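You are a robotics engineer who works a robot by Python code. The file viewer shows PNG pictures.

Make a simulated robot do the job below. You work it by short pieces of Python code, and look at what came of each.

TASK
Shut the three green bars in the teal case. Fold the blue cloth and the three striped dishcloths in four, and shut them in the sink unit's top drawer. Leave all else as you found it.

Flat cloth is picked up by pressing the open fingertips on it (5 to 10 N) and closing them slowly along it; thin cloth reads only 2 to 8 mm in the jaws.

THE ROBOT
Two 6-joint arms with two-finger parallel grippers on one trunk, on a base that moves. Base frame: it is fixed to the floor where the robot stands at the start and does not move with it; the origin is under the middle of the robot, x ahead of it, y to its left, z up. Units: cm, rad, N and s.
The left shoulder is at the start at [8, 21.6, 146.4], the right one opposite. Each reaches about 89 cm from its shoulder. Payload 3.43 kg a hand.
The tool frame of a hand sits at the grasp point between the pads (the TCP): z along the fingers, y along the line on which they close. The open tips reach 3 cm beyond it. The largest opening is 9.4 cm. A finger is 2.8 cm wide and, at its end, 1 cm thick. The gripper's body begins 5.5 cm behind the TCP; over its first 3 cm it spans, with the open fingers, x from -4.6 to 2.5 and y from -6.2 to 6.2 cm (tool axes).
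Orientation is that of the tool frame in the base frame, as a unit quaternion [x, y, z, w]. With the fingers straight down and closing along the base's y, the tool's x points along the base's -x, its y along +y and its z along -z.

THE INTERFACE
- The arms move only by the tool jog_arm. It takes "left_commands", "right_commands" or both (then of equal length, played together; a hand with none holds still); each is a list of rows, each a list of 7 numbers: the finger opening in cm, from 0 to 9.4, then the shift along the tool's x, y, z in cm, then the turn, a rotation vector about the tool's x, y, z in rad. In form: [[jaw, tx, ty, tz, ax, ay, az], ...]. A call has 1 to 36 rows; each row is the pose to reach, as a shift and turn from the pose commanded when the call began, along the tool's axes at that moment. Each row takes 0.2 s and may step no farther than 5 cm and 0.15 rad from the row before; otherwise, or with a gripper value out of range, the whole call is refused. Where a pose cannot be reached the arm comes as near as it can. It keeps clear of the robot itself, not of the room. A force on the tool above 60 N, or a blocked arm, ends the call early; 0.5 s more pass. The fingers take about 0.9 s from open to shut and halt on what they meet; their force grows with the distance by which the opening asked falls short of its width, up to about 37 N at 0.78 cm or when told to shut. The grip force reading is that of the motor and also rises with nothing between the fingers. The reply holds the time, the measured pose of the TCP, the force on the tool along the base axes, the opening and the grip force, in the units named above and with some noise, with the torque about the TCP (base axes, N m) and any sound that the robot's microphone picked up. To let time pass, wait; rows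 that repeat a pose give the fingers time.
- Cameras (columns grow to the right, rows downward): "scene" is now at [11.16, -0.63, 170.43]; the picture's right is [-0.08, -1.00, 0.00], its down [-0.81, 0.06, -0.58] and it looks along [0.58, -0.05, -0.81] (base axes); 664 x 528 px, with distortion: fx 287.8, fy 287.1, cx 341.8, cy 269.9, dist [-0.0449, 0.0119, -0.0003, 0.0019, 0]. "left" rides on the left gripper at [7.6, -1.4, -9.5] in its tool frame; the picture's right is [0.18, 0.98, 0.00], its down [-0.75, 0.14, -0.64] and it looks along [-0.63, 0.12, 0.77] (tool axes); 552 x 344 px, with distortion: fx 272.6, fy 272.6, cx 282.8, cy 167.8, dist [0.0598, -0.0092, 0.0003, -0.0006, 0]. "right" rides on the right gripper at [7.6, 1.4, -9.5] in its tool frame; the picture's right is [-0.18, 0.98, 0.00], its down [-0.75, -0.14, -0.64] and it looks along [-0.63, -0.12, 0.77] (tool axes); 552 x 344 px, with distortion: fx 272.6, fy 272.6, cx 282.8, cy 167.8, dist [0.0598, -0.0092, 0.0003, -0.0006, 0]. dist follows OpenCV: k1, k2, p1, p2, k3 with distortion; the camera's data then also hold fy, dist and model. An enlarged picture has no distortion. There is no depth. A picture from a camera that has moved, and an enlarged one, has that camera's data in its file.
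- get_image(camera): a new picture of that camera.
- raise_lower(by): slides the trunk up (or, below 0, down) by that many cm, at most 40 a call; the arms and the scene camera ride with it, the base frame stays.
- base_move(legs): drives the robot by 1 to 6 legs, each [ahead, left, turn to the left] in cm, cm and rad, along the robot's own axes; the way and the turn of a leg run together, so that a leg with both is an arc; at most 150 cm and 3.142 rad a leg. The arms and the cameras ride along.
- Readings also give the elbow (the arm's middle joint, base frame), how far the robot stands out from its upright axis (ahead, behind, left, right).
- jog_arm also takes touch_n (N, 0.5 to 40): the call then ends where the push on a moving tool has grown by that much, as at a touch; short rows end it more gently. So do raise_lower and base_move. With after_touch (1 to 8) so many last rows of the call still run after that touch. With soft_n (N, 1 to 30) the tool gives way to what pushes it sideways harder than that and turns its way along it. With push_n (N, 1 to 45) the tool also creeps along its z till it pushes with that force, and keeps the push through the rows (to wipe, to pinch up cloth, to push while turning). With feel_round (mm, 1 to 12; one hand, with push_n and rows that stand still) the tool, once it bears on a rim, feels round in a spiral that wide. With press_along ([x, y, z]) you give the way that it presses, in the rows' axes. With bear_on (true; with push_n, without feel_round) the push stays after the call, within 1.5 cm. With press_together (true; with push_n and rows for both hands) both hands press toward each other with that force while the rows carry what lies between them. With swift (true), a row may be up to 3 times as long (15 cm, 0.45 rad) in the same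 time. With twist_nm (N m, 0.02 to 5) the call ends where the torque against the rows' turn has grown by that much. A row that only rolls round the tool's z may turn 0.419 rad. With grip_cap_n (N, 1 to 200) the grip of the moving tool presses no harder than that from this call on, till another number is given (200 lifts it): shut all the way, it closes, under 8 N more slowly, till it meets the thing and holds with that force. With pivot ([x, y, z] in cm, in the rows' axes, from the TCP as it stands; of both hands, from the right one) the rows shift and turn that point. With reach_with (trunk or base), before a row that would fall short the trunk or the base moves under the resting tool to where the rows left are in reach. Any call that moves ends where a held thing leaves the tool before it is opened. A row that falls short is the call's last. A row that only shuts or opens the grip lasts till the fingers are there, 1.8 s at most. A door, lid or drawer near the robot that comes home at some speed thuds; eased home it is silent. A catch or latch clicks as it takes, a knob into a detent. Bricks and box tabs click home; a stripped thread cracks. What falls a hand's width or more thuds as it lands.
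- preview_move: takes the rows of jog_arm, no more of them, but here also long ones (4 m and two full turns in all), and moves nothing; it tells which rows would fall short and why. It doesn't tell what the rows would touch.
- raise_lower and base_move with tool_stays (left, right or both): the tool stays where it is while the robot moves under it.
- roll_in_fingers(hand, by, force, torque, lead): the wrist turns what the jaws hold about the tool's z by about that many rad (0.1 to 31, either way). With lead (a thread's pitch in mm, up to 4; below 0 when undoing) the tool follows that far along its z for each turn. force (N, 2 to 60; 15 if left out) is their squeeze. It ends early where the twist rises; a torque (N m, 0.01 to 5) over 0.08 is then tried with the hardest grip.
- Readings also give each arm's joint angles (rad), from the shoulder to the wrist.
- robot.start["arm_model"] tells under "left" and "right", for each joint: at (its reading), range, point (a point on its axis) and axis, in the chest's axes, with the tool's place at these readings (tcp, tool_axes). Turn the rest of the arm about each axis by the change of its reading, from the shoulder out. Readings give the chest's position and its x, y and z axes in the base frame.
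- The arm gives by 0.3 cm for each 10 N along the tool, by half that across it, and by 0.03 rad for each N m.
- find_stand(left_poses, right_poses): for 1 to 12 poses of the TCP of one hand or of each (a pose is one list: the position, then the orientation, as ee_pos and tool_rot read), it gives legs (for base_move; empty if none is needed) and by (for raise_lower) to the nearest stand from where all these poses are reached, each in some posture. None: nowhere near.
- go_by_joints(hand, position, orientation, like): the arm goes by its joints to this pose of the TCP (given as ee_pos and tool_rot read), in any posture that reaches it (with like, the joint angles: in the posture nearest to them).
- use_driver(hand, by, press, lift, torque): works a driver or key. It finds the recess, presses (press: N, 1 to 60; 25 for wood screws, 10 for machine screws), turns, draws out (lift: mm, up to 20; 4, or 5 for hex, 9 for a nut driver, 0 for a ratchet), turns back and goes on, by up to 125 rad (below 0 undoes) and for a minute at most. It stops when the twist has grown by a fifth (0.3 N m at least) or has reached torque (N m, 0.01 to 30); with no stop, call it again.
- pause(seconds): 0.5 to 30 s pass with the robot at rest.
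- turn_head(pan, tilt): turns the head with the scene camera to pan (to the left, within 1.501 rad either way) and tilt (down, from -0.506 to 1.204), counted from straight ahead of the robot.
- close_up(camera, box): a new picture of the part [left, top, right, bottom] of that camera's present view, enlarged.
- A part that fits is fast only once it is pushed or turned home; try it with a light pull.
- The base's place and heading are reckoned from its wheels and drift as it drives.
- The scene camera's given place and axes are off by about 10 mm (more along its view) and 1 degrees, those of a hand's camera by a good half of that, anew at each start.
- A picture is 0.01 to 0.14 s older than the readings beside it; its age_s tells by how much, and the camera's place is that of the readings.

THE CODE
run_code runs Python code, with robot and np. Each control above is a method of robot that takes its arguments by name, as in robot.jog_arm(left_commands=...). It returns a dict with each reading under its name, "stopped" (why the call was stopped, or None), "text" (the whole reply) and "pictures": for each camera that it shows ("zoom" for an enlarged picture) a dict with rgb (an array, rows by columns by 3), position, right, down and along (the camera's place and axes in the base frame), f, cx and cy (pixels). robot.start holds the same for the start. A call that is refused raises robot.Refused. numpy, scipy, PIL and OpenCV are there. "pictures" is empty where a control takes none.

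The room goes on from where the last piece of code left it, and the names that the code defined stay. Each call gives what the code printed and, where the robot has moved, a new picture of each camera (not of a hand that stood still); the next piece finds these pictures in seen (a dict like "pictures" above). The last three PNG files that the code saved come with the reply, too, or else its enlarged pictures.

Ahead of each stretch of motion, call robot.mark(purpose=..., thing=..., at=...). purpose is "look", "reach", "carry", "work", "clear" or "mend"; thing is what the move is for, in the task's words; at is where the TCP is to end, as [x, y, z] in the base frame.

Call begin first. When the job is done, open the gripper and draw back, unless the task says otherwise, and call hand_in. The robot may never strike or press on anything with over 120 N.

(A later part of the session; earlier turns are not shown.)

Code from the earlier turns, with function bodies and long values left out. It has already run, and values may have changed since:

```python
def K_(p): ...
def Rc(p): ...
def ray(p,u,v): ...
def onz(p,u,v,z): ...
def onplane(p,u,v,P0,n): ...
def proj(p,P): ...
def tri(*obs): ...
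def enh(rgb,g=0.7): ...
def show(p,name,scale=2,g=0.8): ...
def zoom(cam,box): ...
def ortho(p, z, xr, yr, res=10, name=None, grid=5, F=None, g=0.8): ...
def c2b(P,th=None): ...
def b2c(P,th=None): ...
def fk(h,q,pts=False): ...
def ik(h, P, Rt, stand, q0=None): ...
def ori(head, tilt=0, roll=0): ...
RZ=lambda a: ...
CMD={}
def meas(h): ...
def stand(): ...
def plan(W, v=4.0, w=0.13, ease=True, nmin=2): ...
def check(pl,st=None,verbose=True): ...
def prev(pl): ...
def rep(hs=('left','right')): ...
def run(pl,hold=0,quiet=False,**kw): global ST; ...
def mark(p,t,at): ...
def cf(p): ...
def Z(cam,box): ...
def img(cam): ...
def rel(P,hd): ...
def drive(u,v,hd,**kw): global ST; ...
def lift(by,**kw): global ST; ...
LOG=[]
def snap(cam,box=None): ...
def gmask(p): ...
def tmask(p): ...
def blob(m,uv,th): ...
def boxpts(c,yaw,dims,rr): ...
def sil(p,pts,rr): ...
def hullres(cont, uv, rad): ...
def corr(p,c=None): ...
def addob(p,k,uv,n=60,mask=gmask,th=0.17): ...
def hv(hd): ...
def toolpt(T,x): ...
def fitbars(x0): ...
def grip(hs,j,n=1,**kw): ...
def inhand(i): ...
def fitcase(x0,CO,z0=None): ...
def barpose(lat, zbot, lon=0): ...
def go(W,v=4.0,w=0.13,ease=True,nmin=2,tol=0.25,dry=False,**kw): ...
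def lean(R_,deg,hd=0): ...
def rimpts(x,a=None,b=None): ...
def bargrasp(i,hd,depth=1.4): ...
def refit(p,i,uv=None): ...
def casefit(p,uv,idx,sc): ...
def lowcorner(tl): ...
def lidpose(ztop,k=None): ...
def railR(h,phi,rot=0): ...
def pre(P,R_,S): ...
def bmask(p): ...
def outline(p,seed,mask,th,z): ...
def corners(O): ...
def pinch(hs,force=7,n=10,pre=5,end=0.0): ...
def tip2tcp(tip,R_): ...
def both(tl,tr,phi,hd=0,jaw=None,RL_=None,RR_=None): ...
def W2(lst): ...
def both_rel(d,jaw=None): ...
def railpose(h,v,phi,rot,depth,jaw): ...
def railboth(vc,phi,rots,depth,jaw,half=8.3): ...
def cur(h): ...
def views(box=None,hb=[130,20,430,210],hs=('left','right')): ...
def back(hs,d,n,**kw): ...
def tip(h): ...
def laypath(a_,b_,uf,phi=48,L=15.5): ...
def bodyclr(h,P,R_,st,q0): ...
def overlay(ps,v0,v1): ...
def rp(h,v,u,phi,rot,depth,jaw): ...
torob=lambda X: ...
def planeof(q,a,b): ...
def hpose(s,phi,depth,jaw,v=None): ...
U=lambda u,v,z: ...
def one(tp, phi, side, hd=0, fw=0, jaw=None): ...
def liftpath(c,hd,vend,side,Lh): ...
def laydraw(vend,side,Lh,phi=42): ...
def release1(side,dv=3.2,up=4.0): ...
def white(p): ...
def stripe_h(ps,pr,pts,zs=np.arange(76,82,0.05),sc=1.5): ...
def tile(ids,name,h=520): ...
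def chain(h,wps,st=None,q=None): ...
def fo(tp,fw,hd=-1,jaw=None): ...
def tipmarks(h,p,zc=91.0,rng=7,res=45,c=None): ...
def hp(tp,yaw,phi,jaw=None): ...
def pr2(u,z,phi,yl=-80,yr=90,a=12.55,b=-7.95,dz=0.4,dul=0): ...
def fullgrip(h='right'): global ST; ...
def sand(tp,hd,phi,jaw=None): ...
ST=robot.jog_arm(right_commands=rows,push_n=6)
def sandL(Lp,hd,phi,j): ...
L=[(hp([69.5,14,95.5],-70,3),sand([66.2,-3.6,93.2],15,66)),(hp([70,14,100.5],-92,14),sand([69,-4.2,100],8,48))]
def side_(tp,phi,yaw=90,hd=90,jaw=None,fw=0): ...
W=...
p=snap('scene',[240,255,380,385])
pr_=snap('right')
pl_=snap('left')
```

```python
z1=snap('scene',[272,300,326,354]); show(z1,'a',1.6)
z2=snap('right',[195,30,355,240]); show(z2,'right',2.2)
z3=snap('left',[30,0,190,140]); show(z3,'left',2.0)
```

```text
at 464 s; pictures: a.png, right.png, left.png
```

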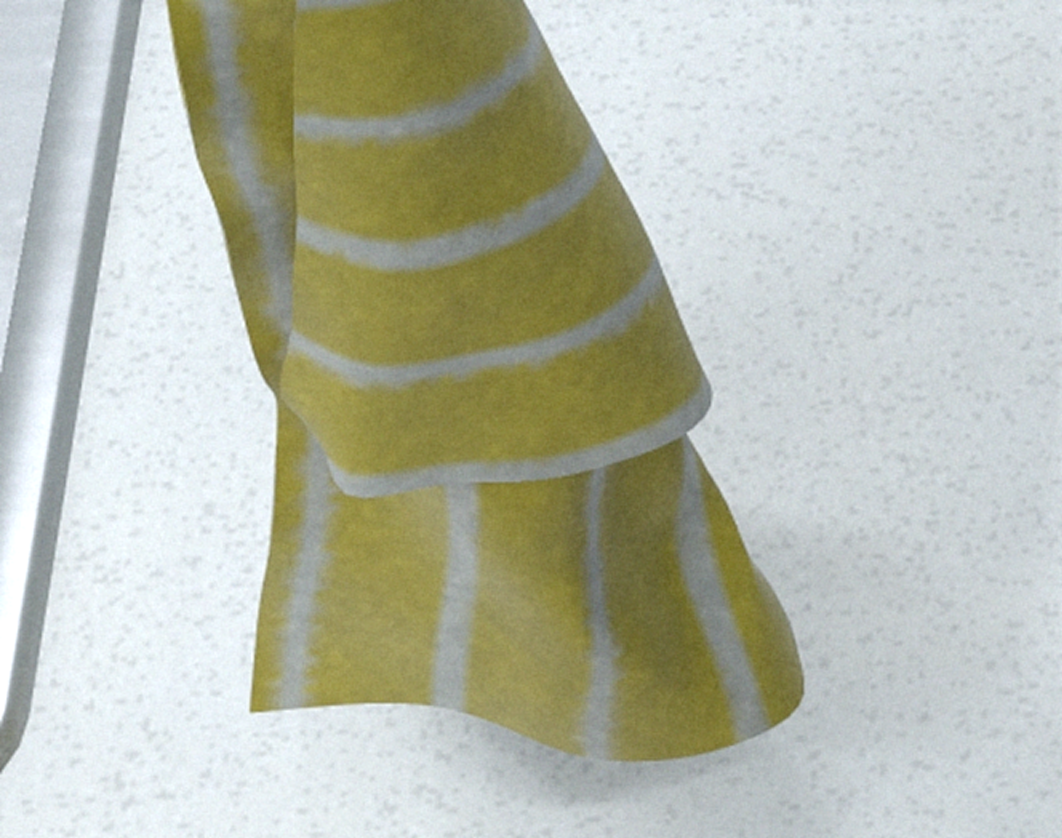

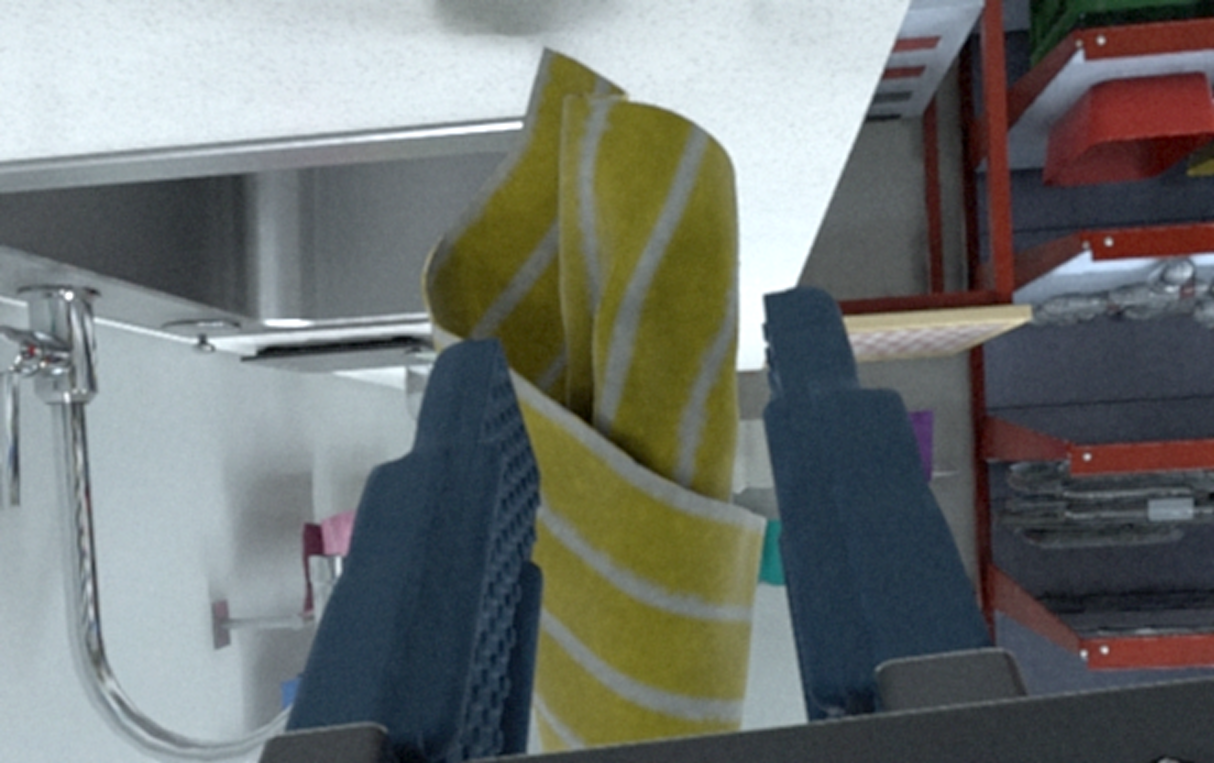

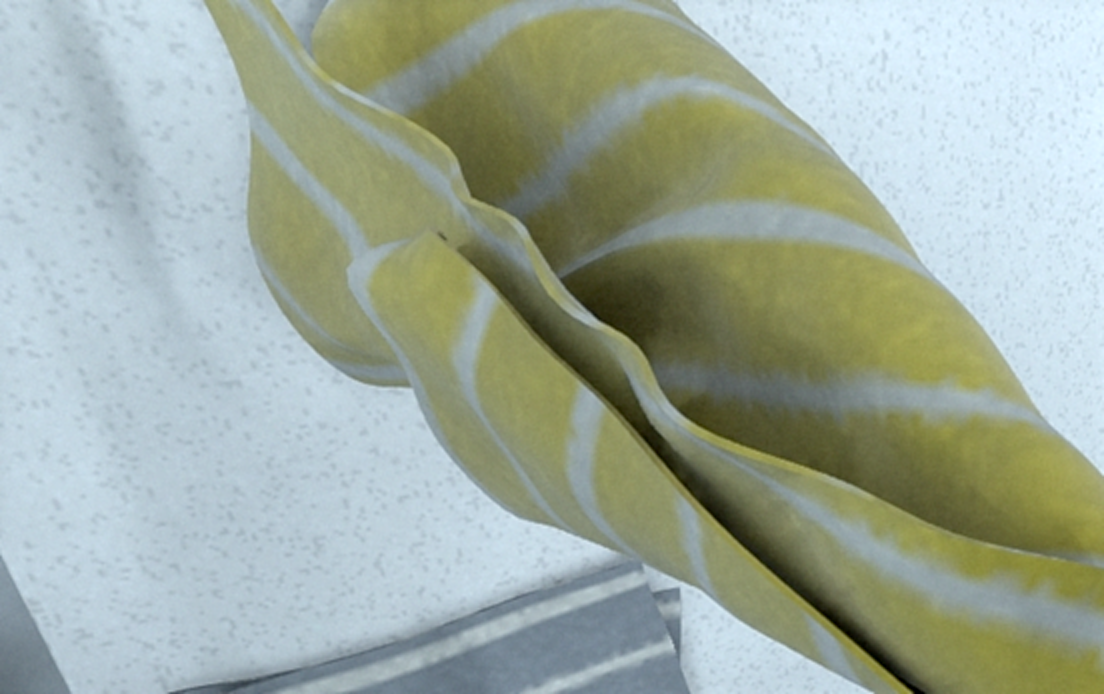

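```python
s=stand(); q0=np.array(ST['left_joint angles'])
for tp,ph,fw in [([77,12,128],55,15),([77,12,128],65,10),([77,12,128],75,0),([77,14,127],80,0),([77,14,127],85,-10),([74,14,127],85,0)]:
    P,R_,_=side_(tp,ph,yaw=-90,fw=fw); q,e,pp=ik('left',P,R_,s,q0); print(tp,ph,fw,'%.2f'%e,np.round(q,2),np.round(pp[5],1))
for tp,yw,ph in [([77,7,128],-170,60),([77,7,128],-150,60),([77,7,128],-130,55)]:
    P,R_,_=hp(tp,yw,ph); q,e,pp=ik('left',P,R_,s,q0); print(tp,yw,ph,'%.2f'%e,np.round(q,2),np.round(pp[5],1))
```

```text
[77, 12, 128] 55 15 2.49 [-0.51  0.58  0.    1.68 -1.24 -2.01 -1.77] [ 72.2  -7.  139.4]
[77, 12, 128] 65 10 2.20 [-0.53  0.6   0.    1.55 -1.39 -2.01 -1.82] [ 73.9  -8.9 136.6]
[77, 12, 128] 75 0 2.10 [-0.54  0.61  0.    1.4  -1.52 -2.01 -1.94] [ 75.5 -10.1 133.3]
[77, 14, 127] 80 0 0.87 [-0.51  0.6   0.    1.35 -1.57 -2.01 -1.91] [ 76.4  -8.9 130.8]
[77, 14, 127] 85 -10 0.64 [-0.51  0.6   0.    1.28 -1.63 -2.01 -2.05] [ 76.8  -9.2 128.9]
[74, 14, 127] 85 0 0.80 [-0.54  0.51  0.    1.44 -1.67 -2.01 -1.95] [ 73.4  -9.1 128.8]
[77, 7, 128] -170 60 0.00 [-0.31  0.17  0.    2.39 -0.22 -1.53 -2.83] [ 56.6   7.  139.7]
[77, 7, 128] -150 60 0.00 [-0.31  0.17  0.    2.39 -0.22 -1.53 -2.48] [ 56.6   7.  139.7]
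[77, 7, 128] -130 55 0.00 [-0.31  0.23  0.    2.38 -0.2  -1.66 -2.15] [ 57.7   7.  141.5]
at 464 s; pictures: none, as the robot has not moved
```

```python
W={'left':[hp([78.5,5,127.5],-50,40),hp([80,3,127],-5,37)],
   'right':[side_([72,-10,105],30,yaw=50,jaw=3.5,fw=30),hp([68,-4,105],0,52,3.0)]}
go(W,v=2.0,w=0.1,dry=True)
go(W,v=2.0,w=0.1)
p=snap('scene',[250,255,370,375]); show(p,'a',1.7)
pr_=snap('right'); show(pr_,'right',1.8)
pl_=snap('left'); show(pl_,'left',1.8)
```

```text
left n 20 err 0.00 row 4 wrist min -1.97 max -1.90 elbow 2.10..2.30 q end [-0.353  0.502  0.     2.1   -0.189 -1.97   0.074]
right n 20 err 0.00 row 19 wrist min -1.68 max -1.14 elbow 1.58..2.09 q end [-0.838 -0.108  0.     1.967 -0.702 -1.272  0.904]
left rows 20 ik err 0.00 max dq 0.10 q end [-0.353  0.502  0.     2.1   -0.189 -1.97   0.074] elbow [ 47.181   8.602 120.422] arm low over counter 140.7 cam low 132.4
right rows 20 ik err 0.00 max dq 0.18 q end [-0.838 -0.108  0.     1.967 -0.702 -1.272  0.904] elbow [ 29.903 -28.669 113.976] arm low over counter 118.9 cam low 106.7
every row is in reach
left P [ 78.152   3.008 129.36 ] z [ 0.604 -0.002 -0.797] F [ 0.185 -1.444  2.9  ] open 0.09 grip 36.9 q [-0.353  0.499  0.     2.103 -0.187 -1.967  0.073]
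right P [ 65.635  -3.999 106.83 ] z [ 0.79   0.005 -0.613] F [-5.141  5.435  0.3  ] open 2.97 grip 0.0 q [-0.838 -0.11   0.     1.969 -0.702 -1.264  0.908]
stand [ 20.713  -7.461   0.062 150.39 ] stopped: None t 469.1 []
at 470 s; pictures: scene, right, left, a.png, right.png, left.png
```

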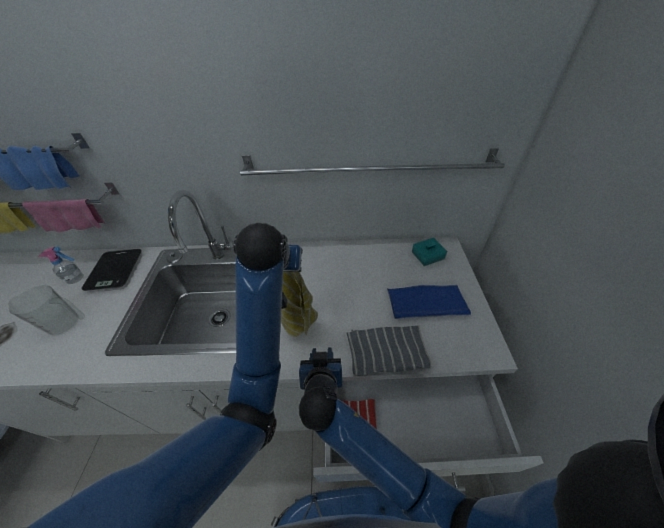

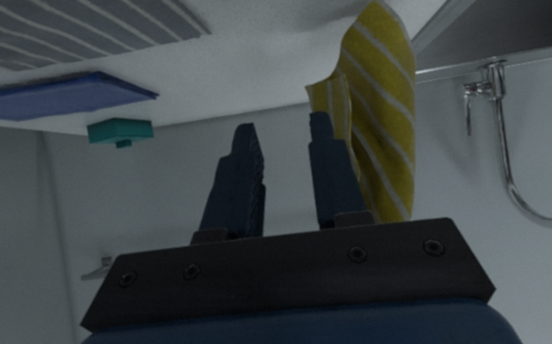

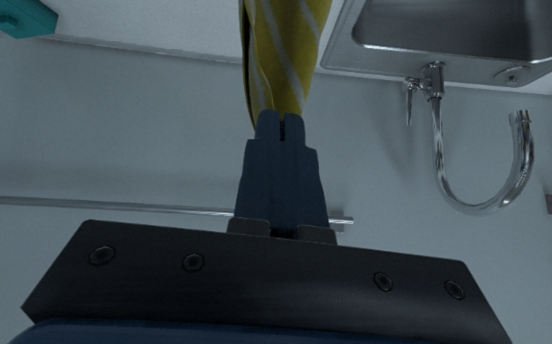

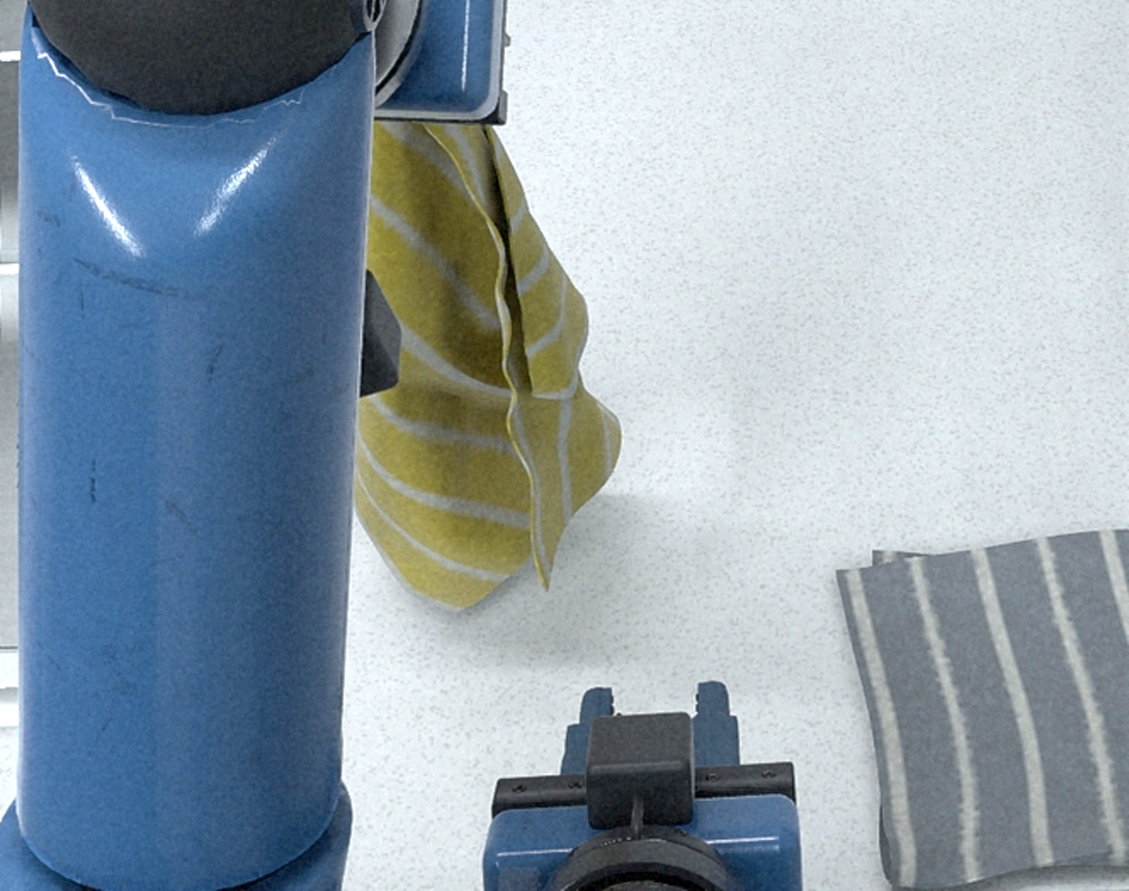

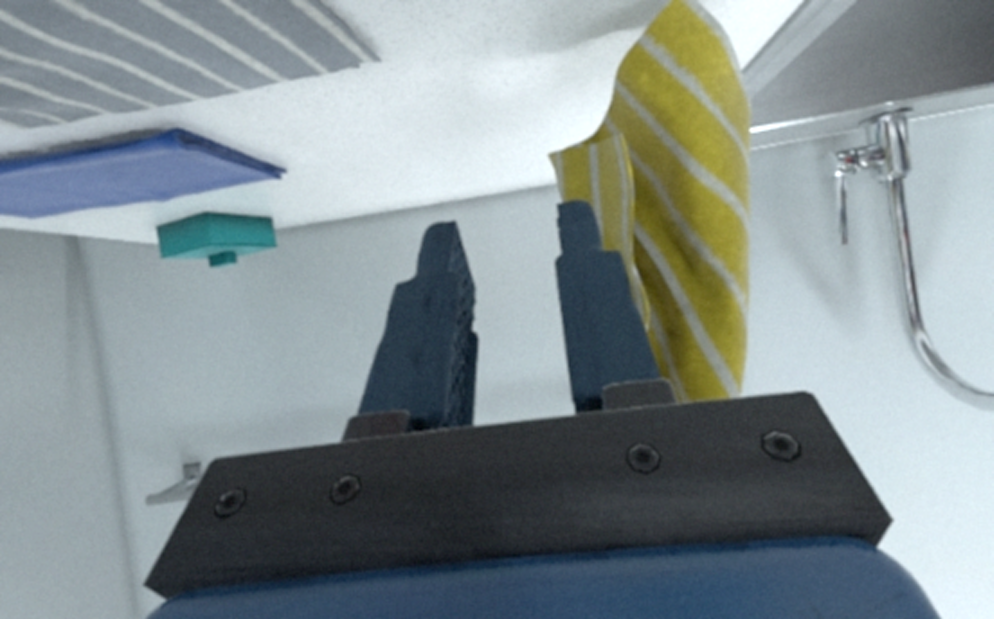

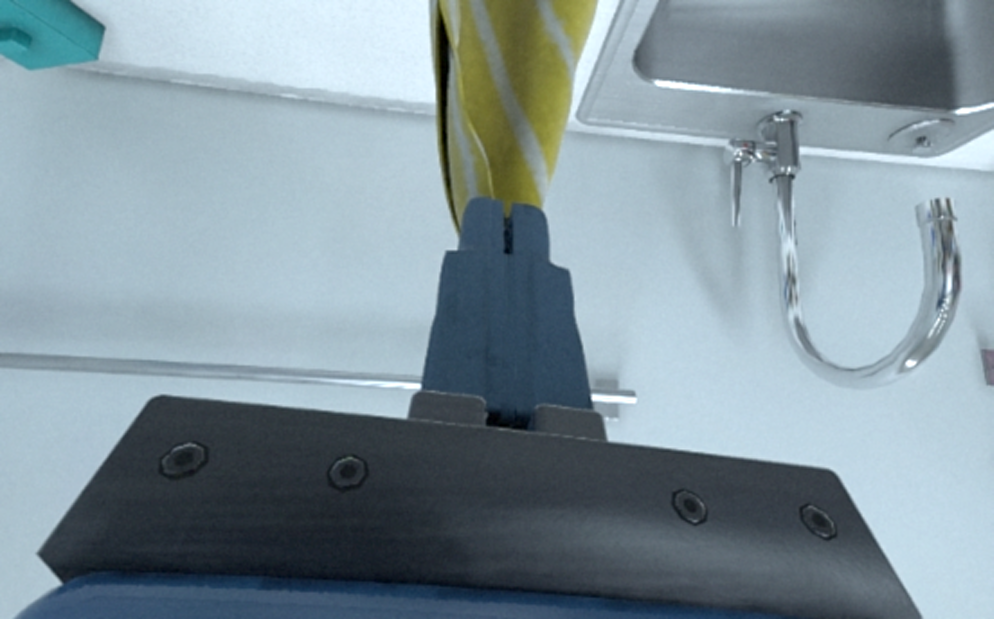

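```python
z1=snap('scene',[288,285,324,340]); show(z1,'a',1.9)
z2=snap('right',[290,0,430,230]); show(z2,'right',2.2)
ps,pr_=[corr(x) for x in LOG[-5:-3]]
print('Aleft',tri((ps,547/1.7,590/1.7),(pr_,612/1.8,125/1.8)))
T=tip('left')
for nm,px in [('Bright',(533,397)),('bulge',(575,397)),('B8',(527,350)),('B7',(519,290)),('long@corner',(513,400))]:
    o,r=ray(ps,px[0]/1.7,px[1]/1.7)
    print(nm,[(np.round(o+r*(z-o[2])/r[2],1),round(float(np.linalg.norm(o+r*(z-o[2])/r[2]-T)),1)) for z in (103,105,107,110)])
```

```text
Aleft (array([76.833,  0.905, 99.102]), [0.01, 0.01])
Bright [(array([ 83.7,   1.3, 103. ]), 24.3), (array([ 82.3,   1.1, 105. ]), 22.2), (array([ 80.8,   0.8, 107. ]), 20.1), (array([ 78.7,   0.5, 110. ]), 17.2)]
bulge [(array([ 83.6,  -0.4, 103. ]), 24.5), (array([ 82.2,  -0.6, 105. ]), 22.4), (array([ 80.7,  -0.8, 107. ]), 20.4), (array([ 78.6,  -1.1, 110. ]), 17.5)]
B8 [(array([ 86.1,   1.7, 103. ]), 24.8), (array([ 84.6,   1.4, 105. ]), 22.5), (array([ 83.1,   1.2, 107. ]), 20.3), (array([ 80.9,   0.8, 110. ]), 17.2)]
B7 [(array([ 89.4,   2.1, 103. ]), 25.8), (array([ 87.8,   1.8, 105. ]), 23.4), (array([ 86.2,   1.6, 107. ]), 21.0), (array([ 83.9,   1.2, 110. ]), 17.5)]
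long@corner [(array([ 83.6,   2.2, 103. ]), 24.3), (array([ 82.2,   1.9, 105. ]), 22.1), (array([ 80.7,   1.6, 107. ]), 20.1), (array([ 78.6,   1.2, 110. ]), 17.1)]
at 470 s; pictures: a.png, right.png
```

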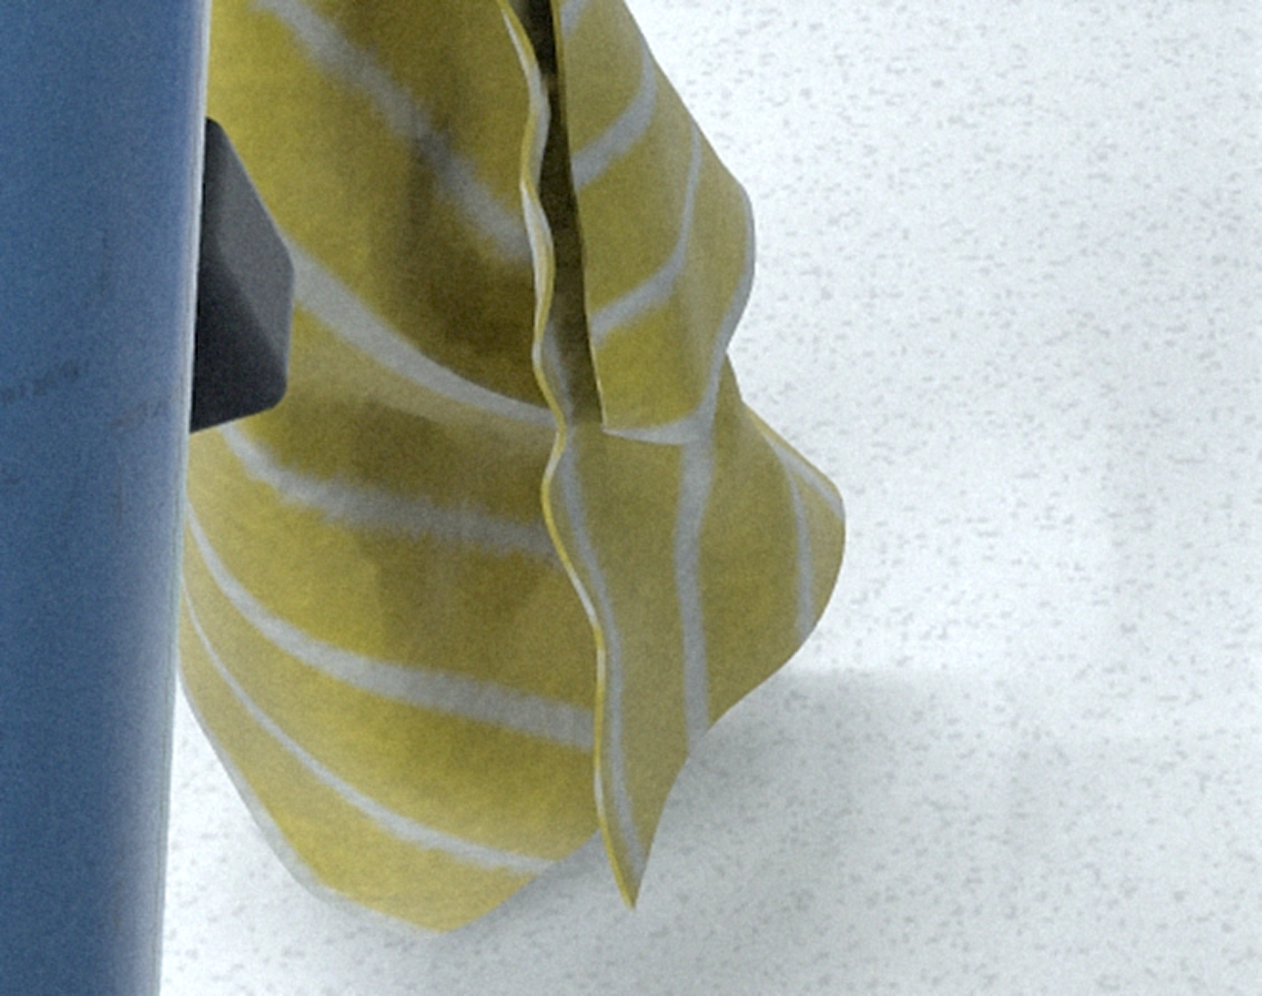

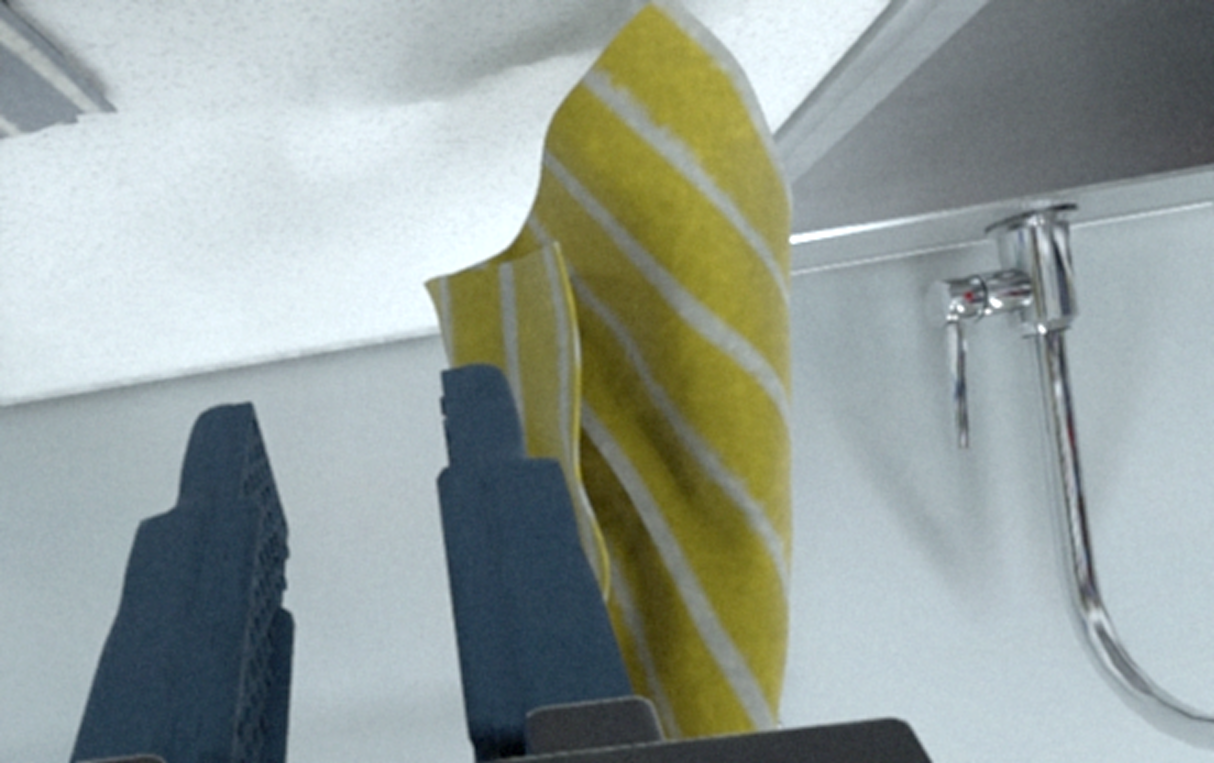

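```python
W={'right':[hp([75.5,-2.3,109.3],0,68,4.6)]}
go(W,v=1.6,w=0.1,dry=True)
go(W,v=1.6,w=0.1)
z1=snap('scene',[288,285,324,340]); show(z1,'a',1.9)
z2=snap('right',[230,20,430,220]); show(z2,'right',2.2)
```

```text
right n 6 err 0.00 row 5 wrist min -1.26 max -1.03 elbow 1.81..1.96 q end [-0.774 -0.003  0.     1.813 -0.931 -1.029  0.998]
right rows 6 ik err 0.00 max dq 0.06 q end [-0.774 -0.003  0.     1.813 -0.931 -1.029  0.998] elbow [ 32.425 -25.823 114.154] arm low over counter None cam low 106.7
every row is in reach
right P [ 72.719  -2.315 110.44 ] z [ 0.927  0.003 -0.376] F [-5.051  6.028  0.7  ] open 4.46 grip 0.1 q [-0.771 -0.003  0.     1.817 -0.927 -1.028  0.991]
stand [ 20.72   -7.482   0.062 150.39 ] stopped: None t 471.8 []
at 472 s; pictures: scene, right, a.png, right.png
```

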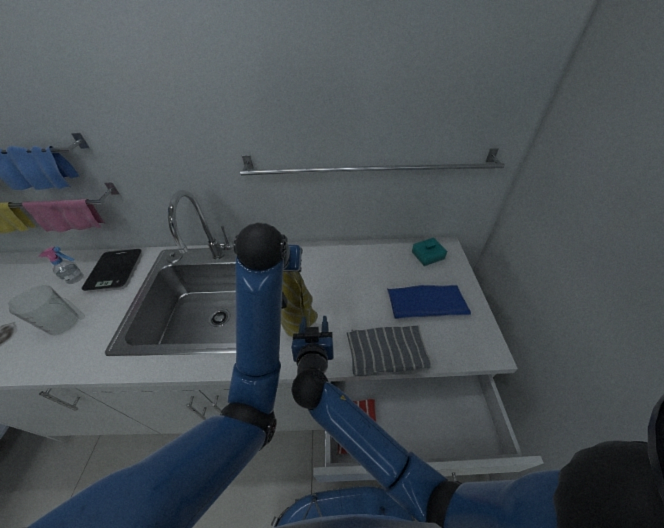

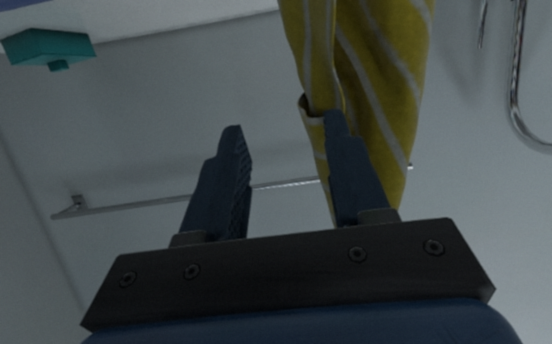

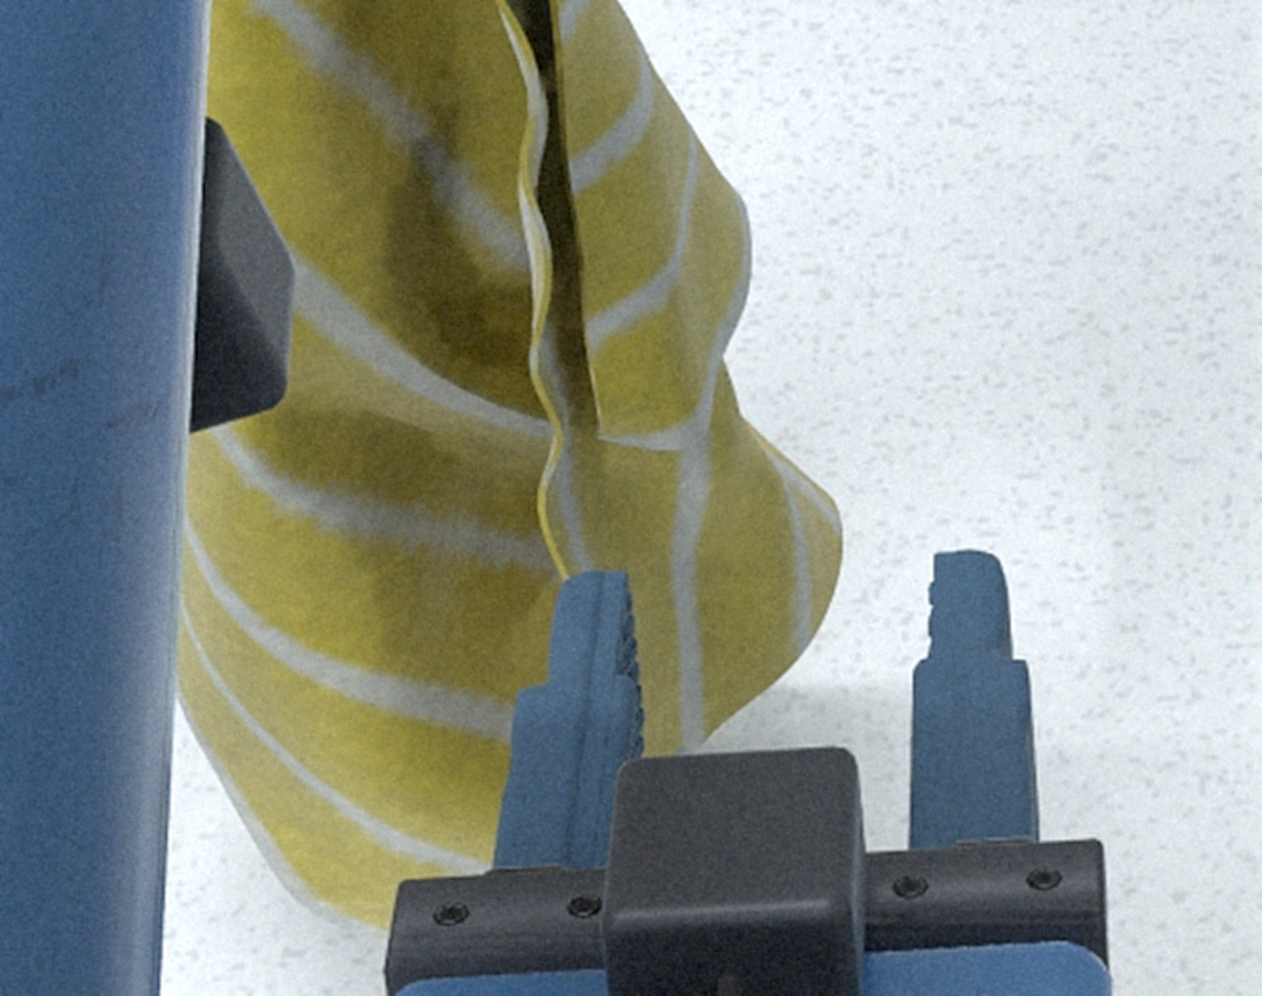

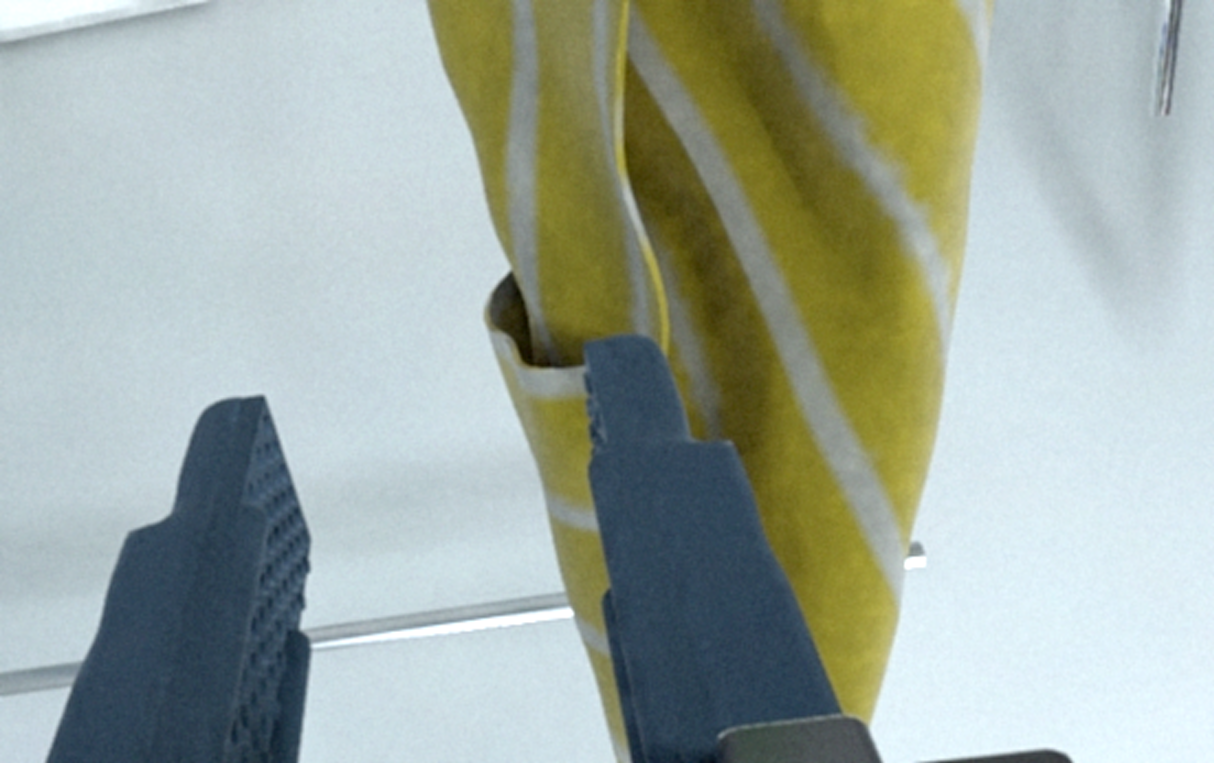

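```python
ps,pr_=[corr(x) for x in LOG[-2:]]
X,e=tri((ps,690/1.9,447/1.9),(pr_,527/2.2,367/2.2)); print('hem bend',X,e)
o,r=ray(ps,599/1.9,436/1.9)
for z in (X[2]-0.3,X[2],X[2]+0.3):
    Y=o+r*(z-o[2])/r[2]; print('corner',Y,proj(pr_,Y[None])*2.2)
# long edge: match by epipolar search
for px in [(562,425),(542,490),(553,545),(535,350)]:
    o,r=ray(ps,px[0]/1.9,px[1]/1.9)
    print(px,[(np.round(o+r*(z-o[2])/r[2],1),np.round(proj(pr_,(o+r*(z-o[2])/r[2])[None])[0]*2.2)) for z in (104,106,108,110,112)])
```

```text
hem bend [ 79.226  -0.647 108.783] [0.14, 0.14]
corner [ 79.736   0.956 108.483] [[618.913 332.558]]
corner [ 79.523   0.918 108.783] [[620.01  350.728]]
corner [ 79.31    0.88  109.083] [[621.119 369.11 ]]
(562, 425) [(array([ 83.2,   2.1, 104. ]), array([634.,  80.])), (array([ 81.8,   1.9, 106. ]), array([641., 185.])), (array([ 80.3,   1.6, 108. ]), array([648., 298.])), (array([ 78.9,   1.3, 110. ]), array([655., 419.])), (array([ 77.5,   1.1, 112. ]), array([664., 551.]))]
(542, 490) [(array([ 81.9,   2.4, 104. ]), array([658.,  68.])), (array([ 80.5,   2.2, 106. ]), array([665., 180.])), (array([ 79.1,   1.9, 108. ]), array([673., 300.])), (array([ 77.7,   1.6, 110. ]), array([681., 430.])), (array([ 76.3,   1.3, 112. ]), array([691., 570.]))]
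(553, 545) [(array([ 80.8,   2.2, 104. ]), array([655.,  62.])), (array([ 79.4,   1.9, 106. ]), array([662., 179.])), (array([ 78.1,   1.7, 108. ]), array([670., 306.])), (array([ 76.7,   1.4, 110. ]), array([679., 443.])), (array([ 75.3,   1.1, 112. ]), array([689., 592.]))]
(535, 350) [(array([ 84.8,   2.7, 104. ]), array([649.,  85.])), (array([ 83.3,   2.4, 106. ]), array([655., 183.])), (array([ 81.8,   2.1, 108. ]), array([662., 288.])), (array([ 80.3,   1.8, 110. ]), array([669., 402.])), (array([ 78.9,   1.5, 112. ]), array([677., 525.]))]
at 472 s; pictures: none, as the robot has not moved
```

```python
W={'right':[hp([76.3,-2.6,106.8],0,76,4.5),hp([79.3,-2.5,106.5],0,80,4.5),hp([80.6,-0.3,106.6],0,80,4.5)]}
go(W,v=0.8,w=0.1,dry=True)
go(W,v=0.8,w=0.1)
z1=snap('scene',[284,285,324,340]); show(z1,'a',1.9)
z2=snap('right',[200,40,420,240]); show(z2,'right',2.2)
```

```text
right n 13 err 0.00 row 9 wrist min -1.02 max -0.79 elbow 1.45..1.80 q end [-0.738  0.11   0.     1.448 -1.342 -0.811  1.421]
right rows 13 ik err 0.00 max dq 0.08 q end [-0.738  0.11   0.     1.448 -1.342 -0.811  1.421] elbow [ 35.352 -23.026 114.79 ] arm low over counter None cam low 101.2
every row is in reach
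right P [ 77.674  -0.328 107.08 ] z [ 0.984  0.003 -0.176] F [-5.887  5.852  0.2  ] open 4.46 grip 0.1 q [-0.735  0.108  0.     1.452 -1.333 -0.808  1.414]
stand [ 20.735  -7.454   0.062 150.39 ] stopped: None t 474.8 []
at 476 s; pictures: scene, right, a.png, right.png
```

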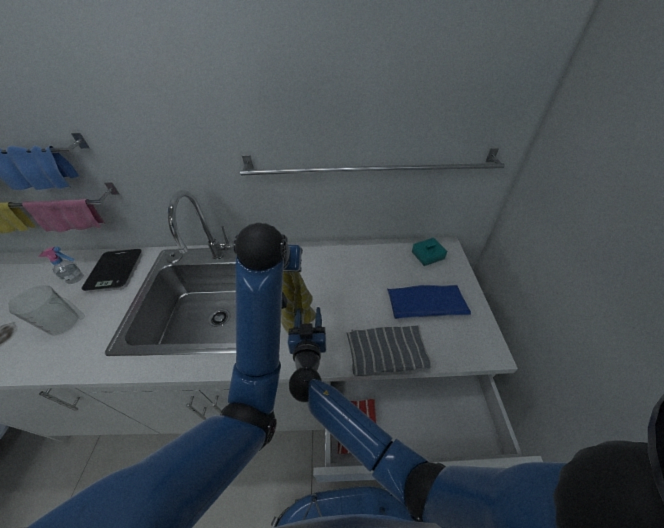

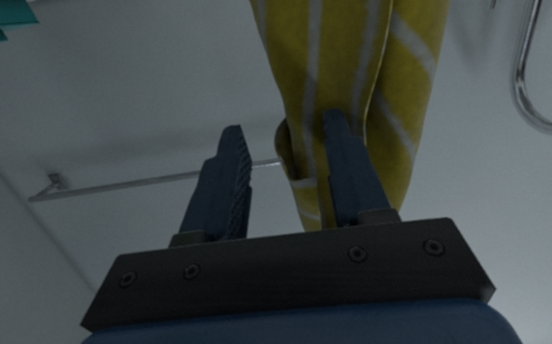

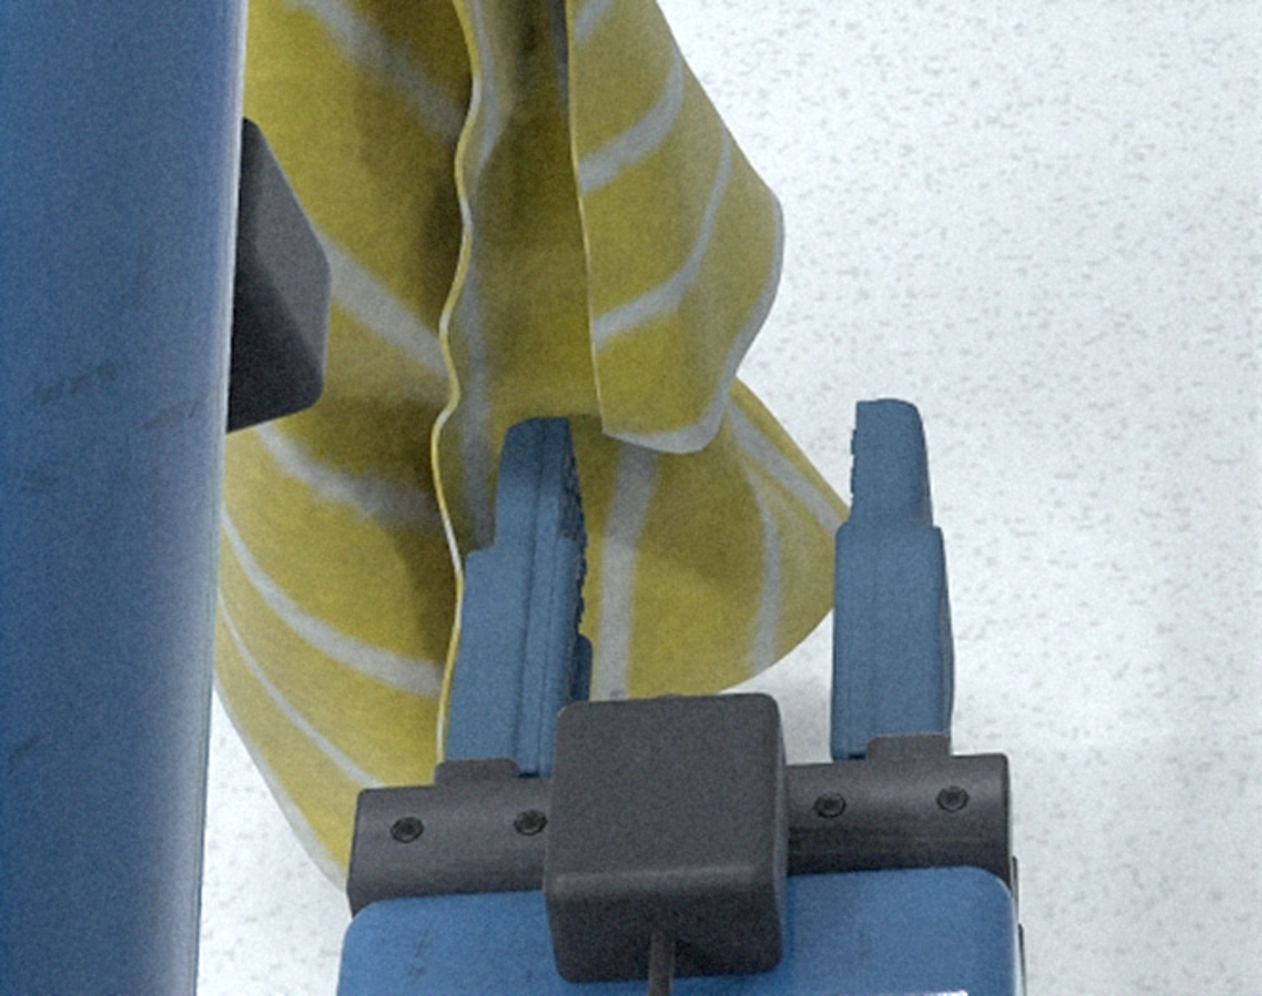

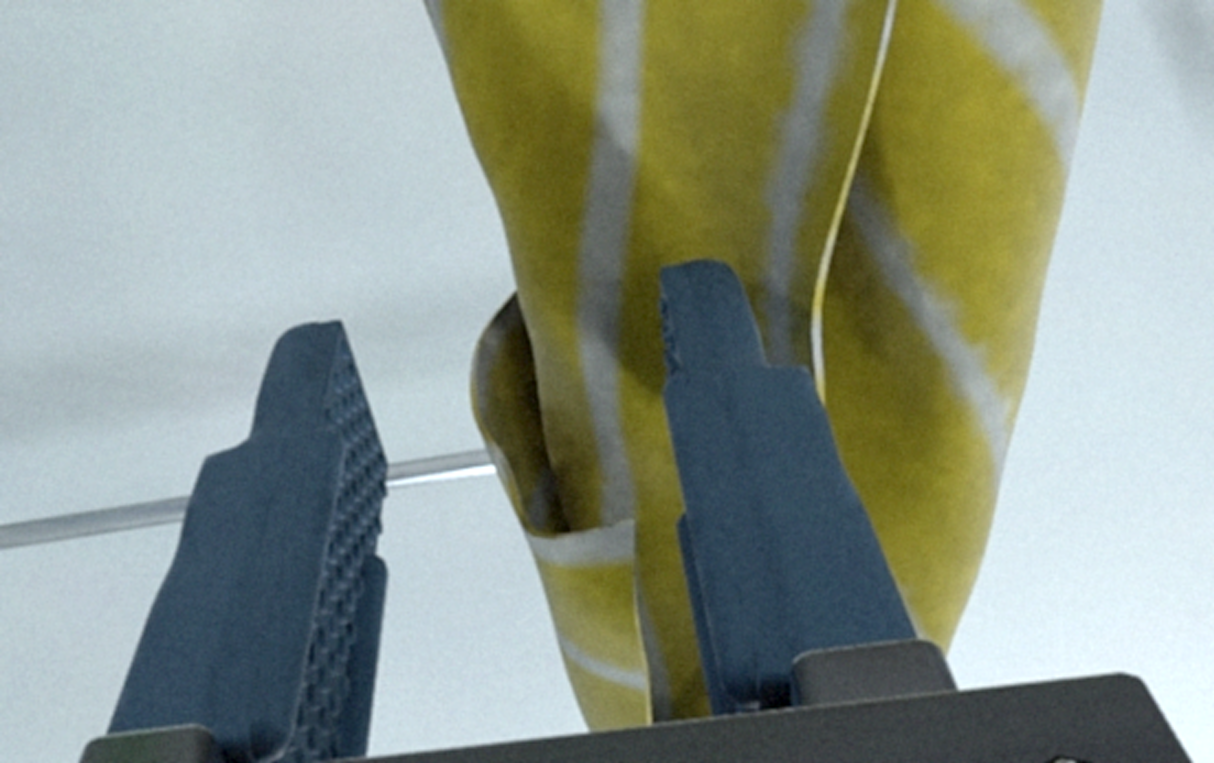

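```python
rep()
p=snap('scene'); show(p,'a',1.6)
p=snap('right'); show(p,'right',1.9)
p=snap('left'); show(p,'left',1.9)
```

```text
left P [ 78.165   3.026 129.35 ] z [ 0.605 -0.003 -0.796] F [ 0.17  -1.543  2.9  ] open 0.09 grip 37.2 q [-0.353  0.499  0.     2.103 -0.187 -1.967  0.072]
right P [ 77.674  -0.328 107.08 ] z [ 0.984  0.003 -0.176] F [-5.887  5.852  0.2  ] open 4.46 grip 0.1 q [-0.735  0.108  0.     1.452 -1.333 -0.808  1.414]
stand [ 20.735  -7.454   0.062 150.39 ] stopped: None t 474.8 []
at 476 s; pictures: a.png, right.png, left.png
```

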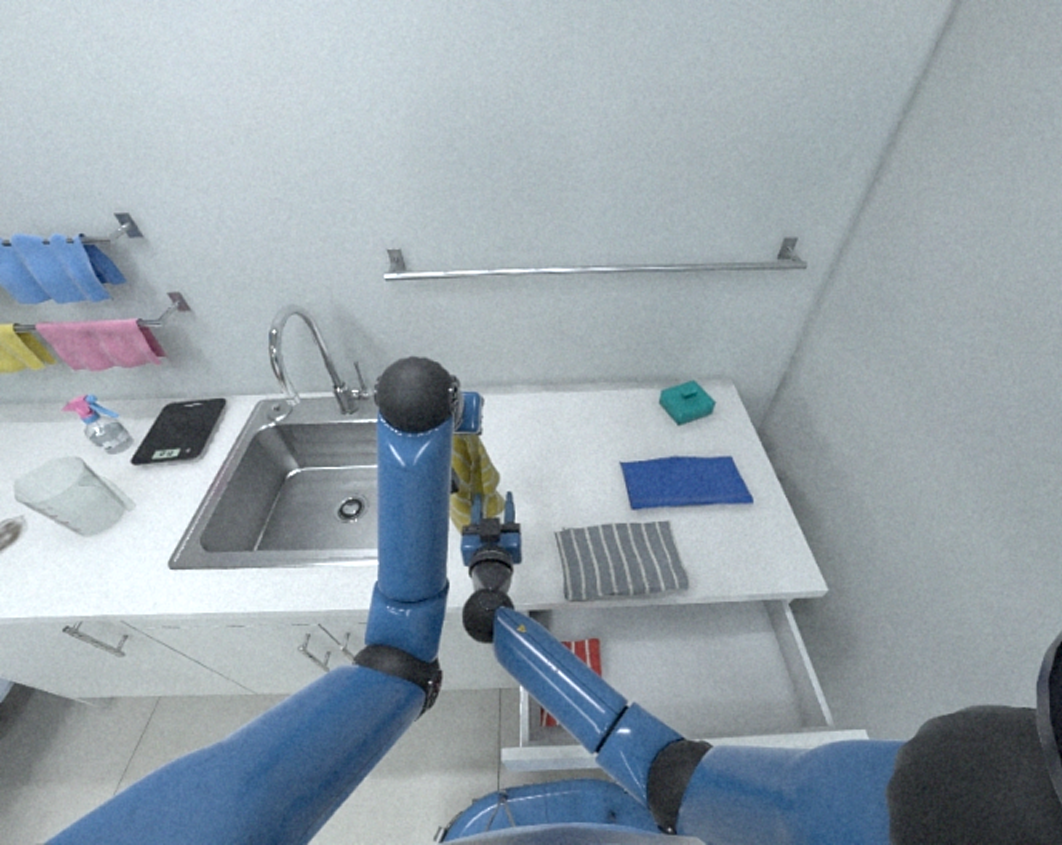

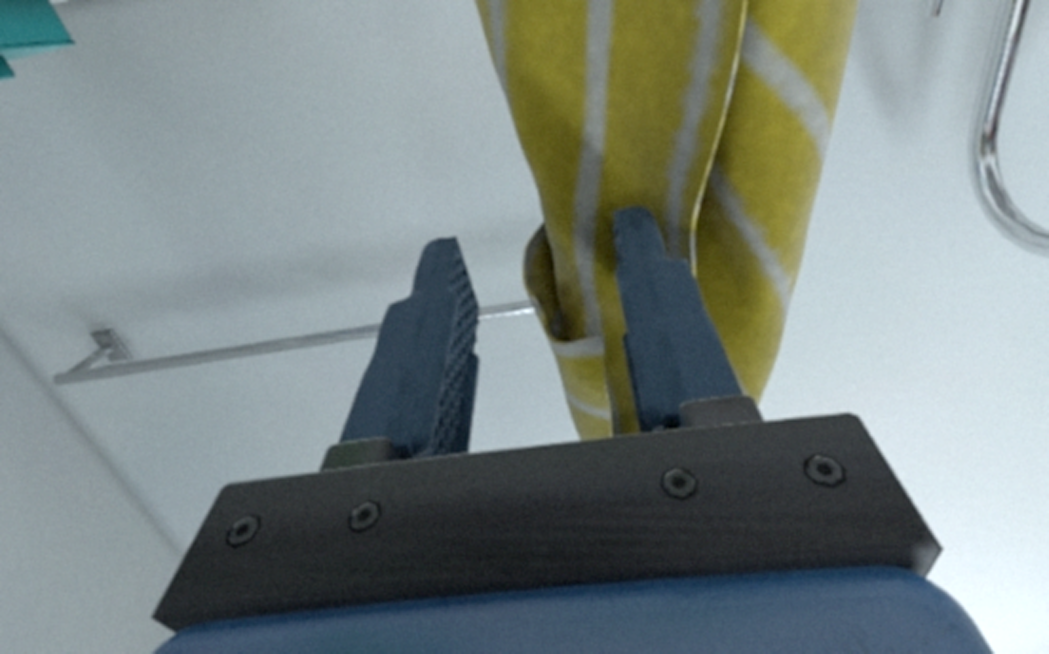

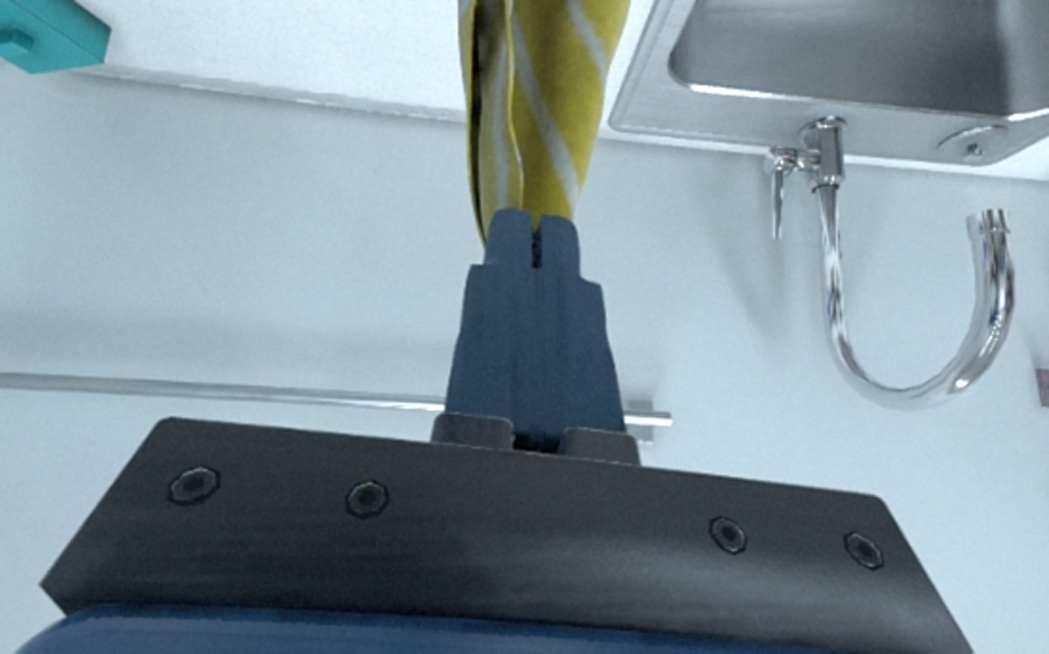

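```python
ps=snap('scene',[270,275,350,355]); show(ps,'a',1.9)
pr=snap('right',[230,80,400,260]); show(pr,'right',2.2)
print(ps['rgb'].shape,pr['rgb'].shape,len(LOG))
```

```text
(524, 664, 3) (347, 552, 3) 285
at 476 s; pictures: a.png, right.png
```

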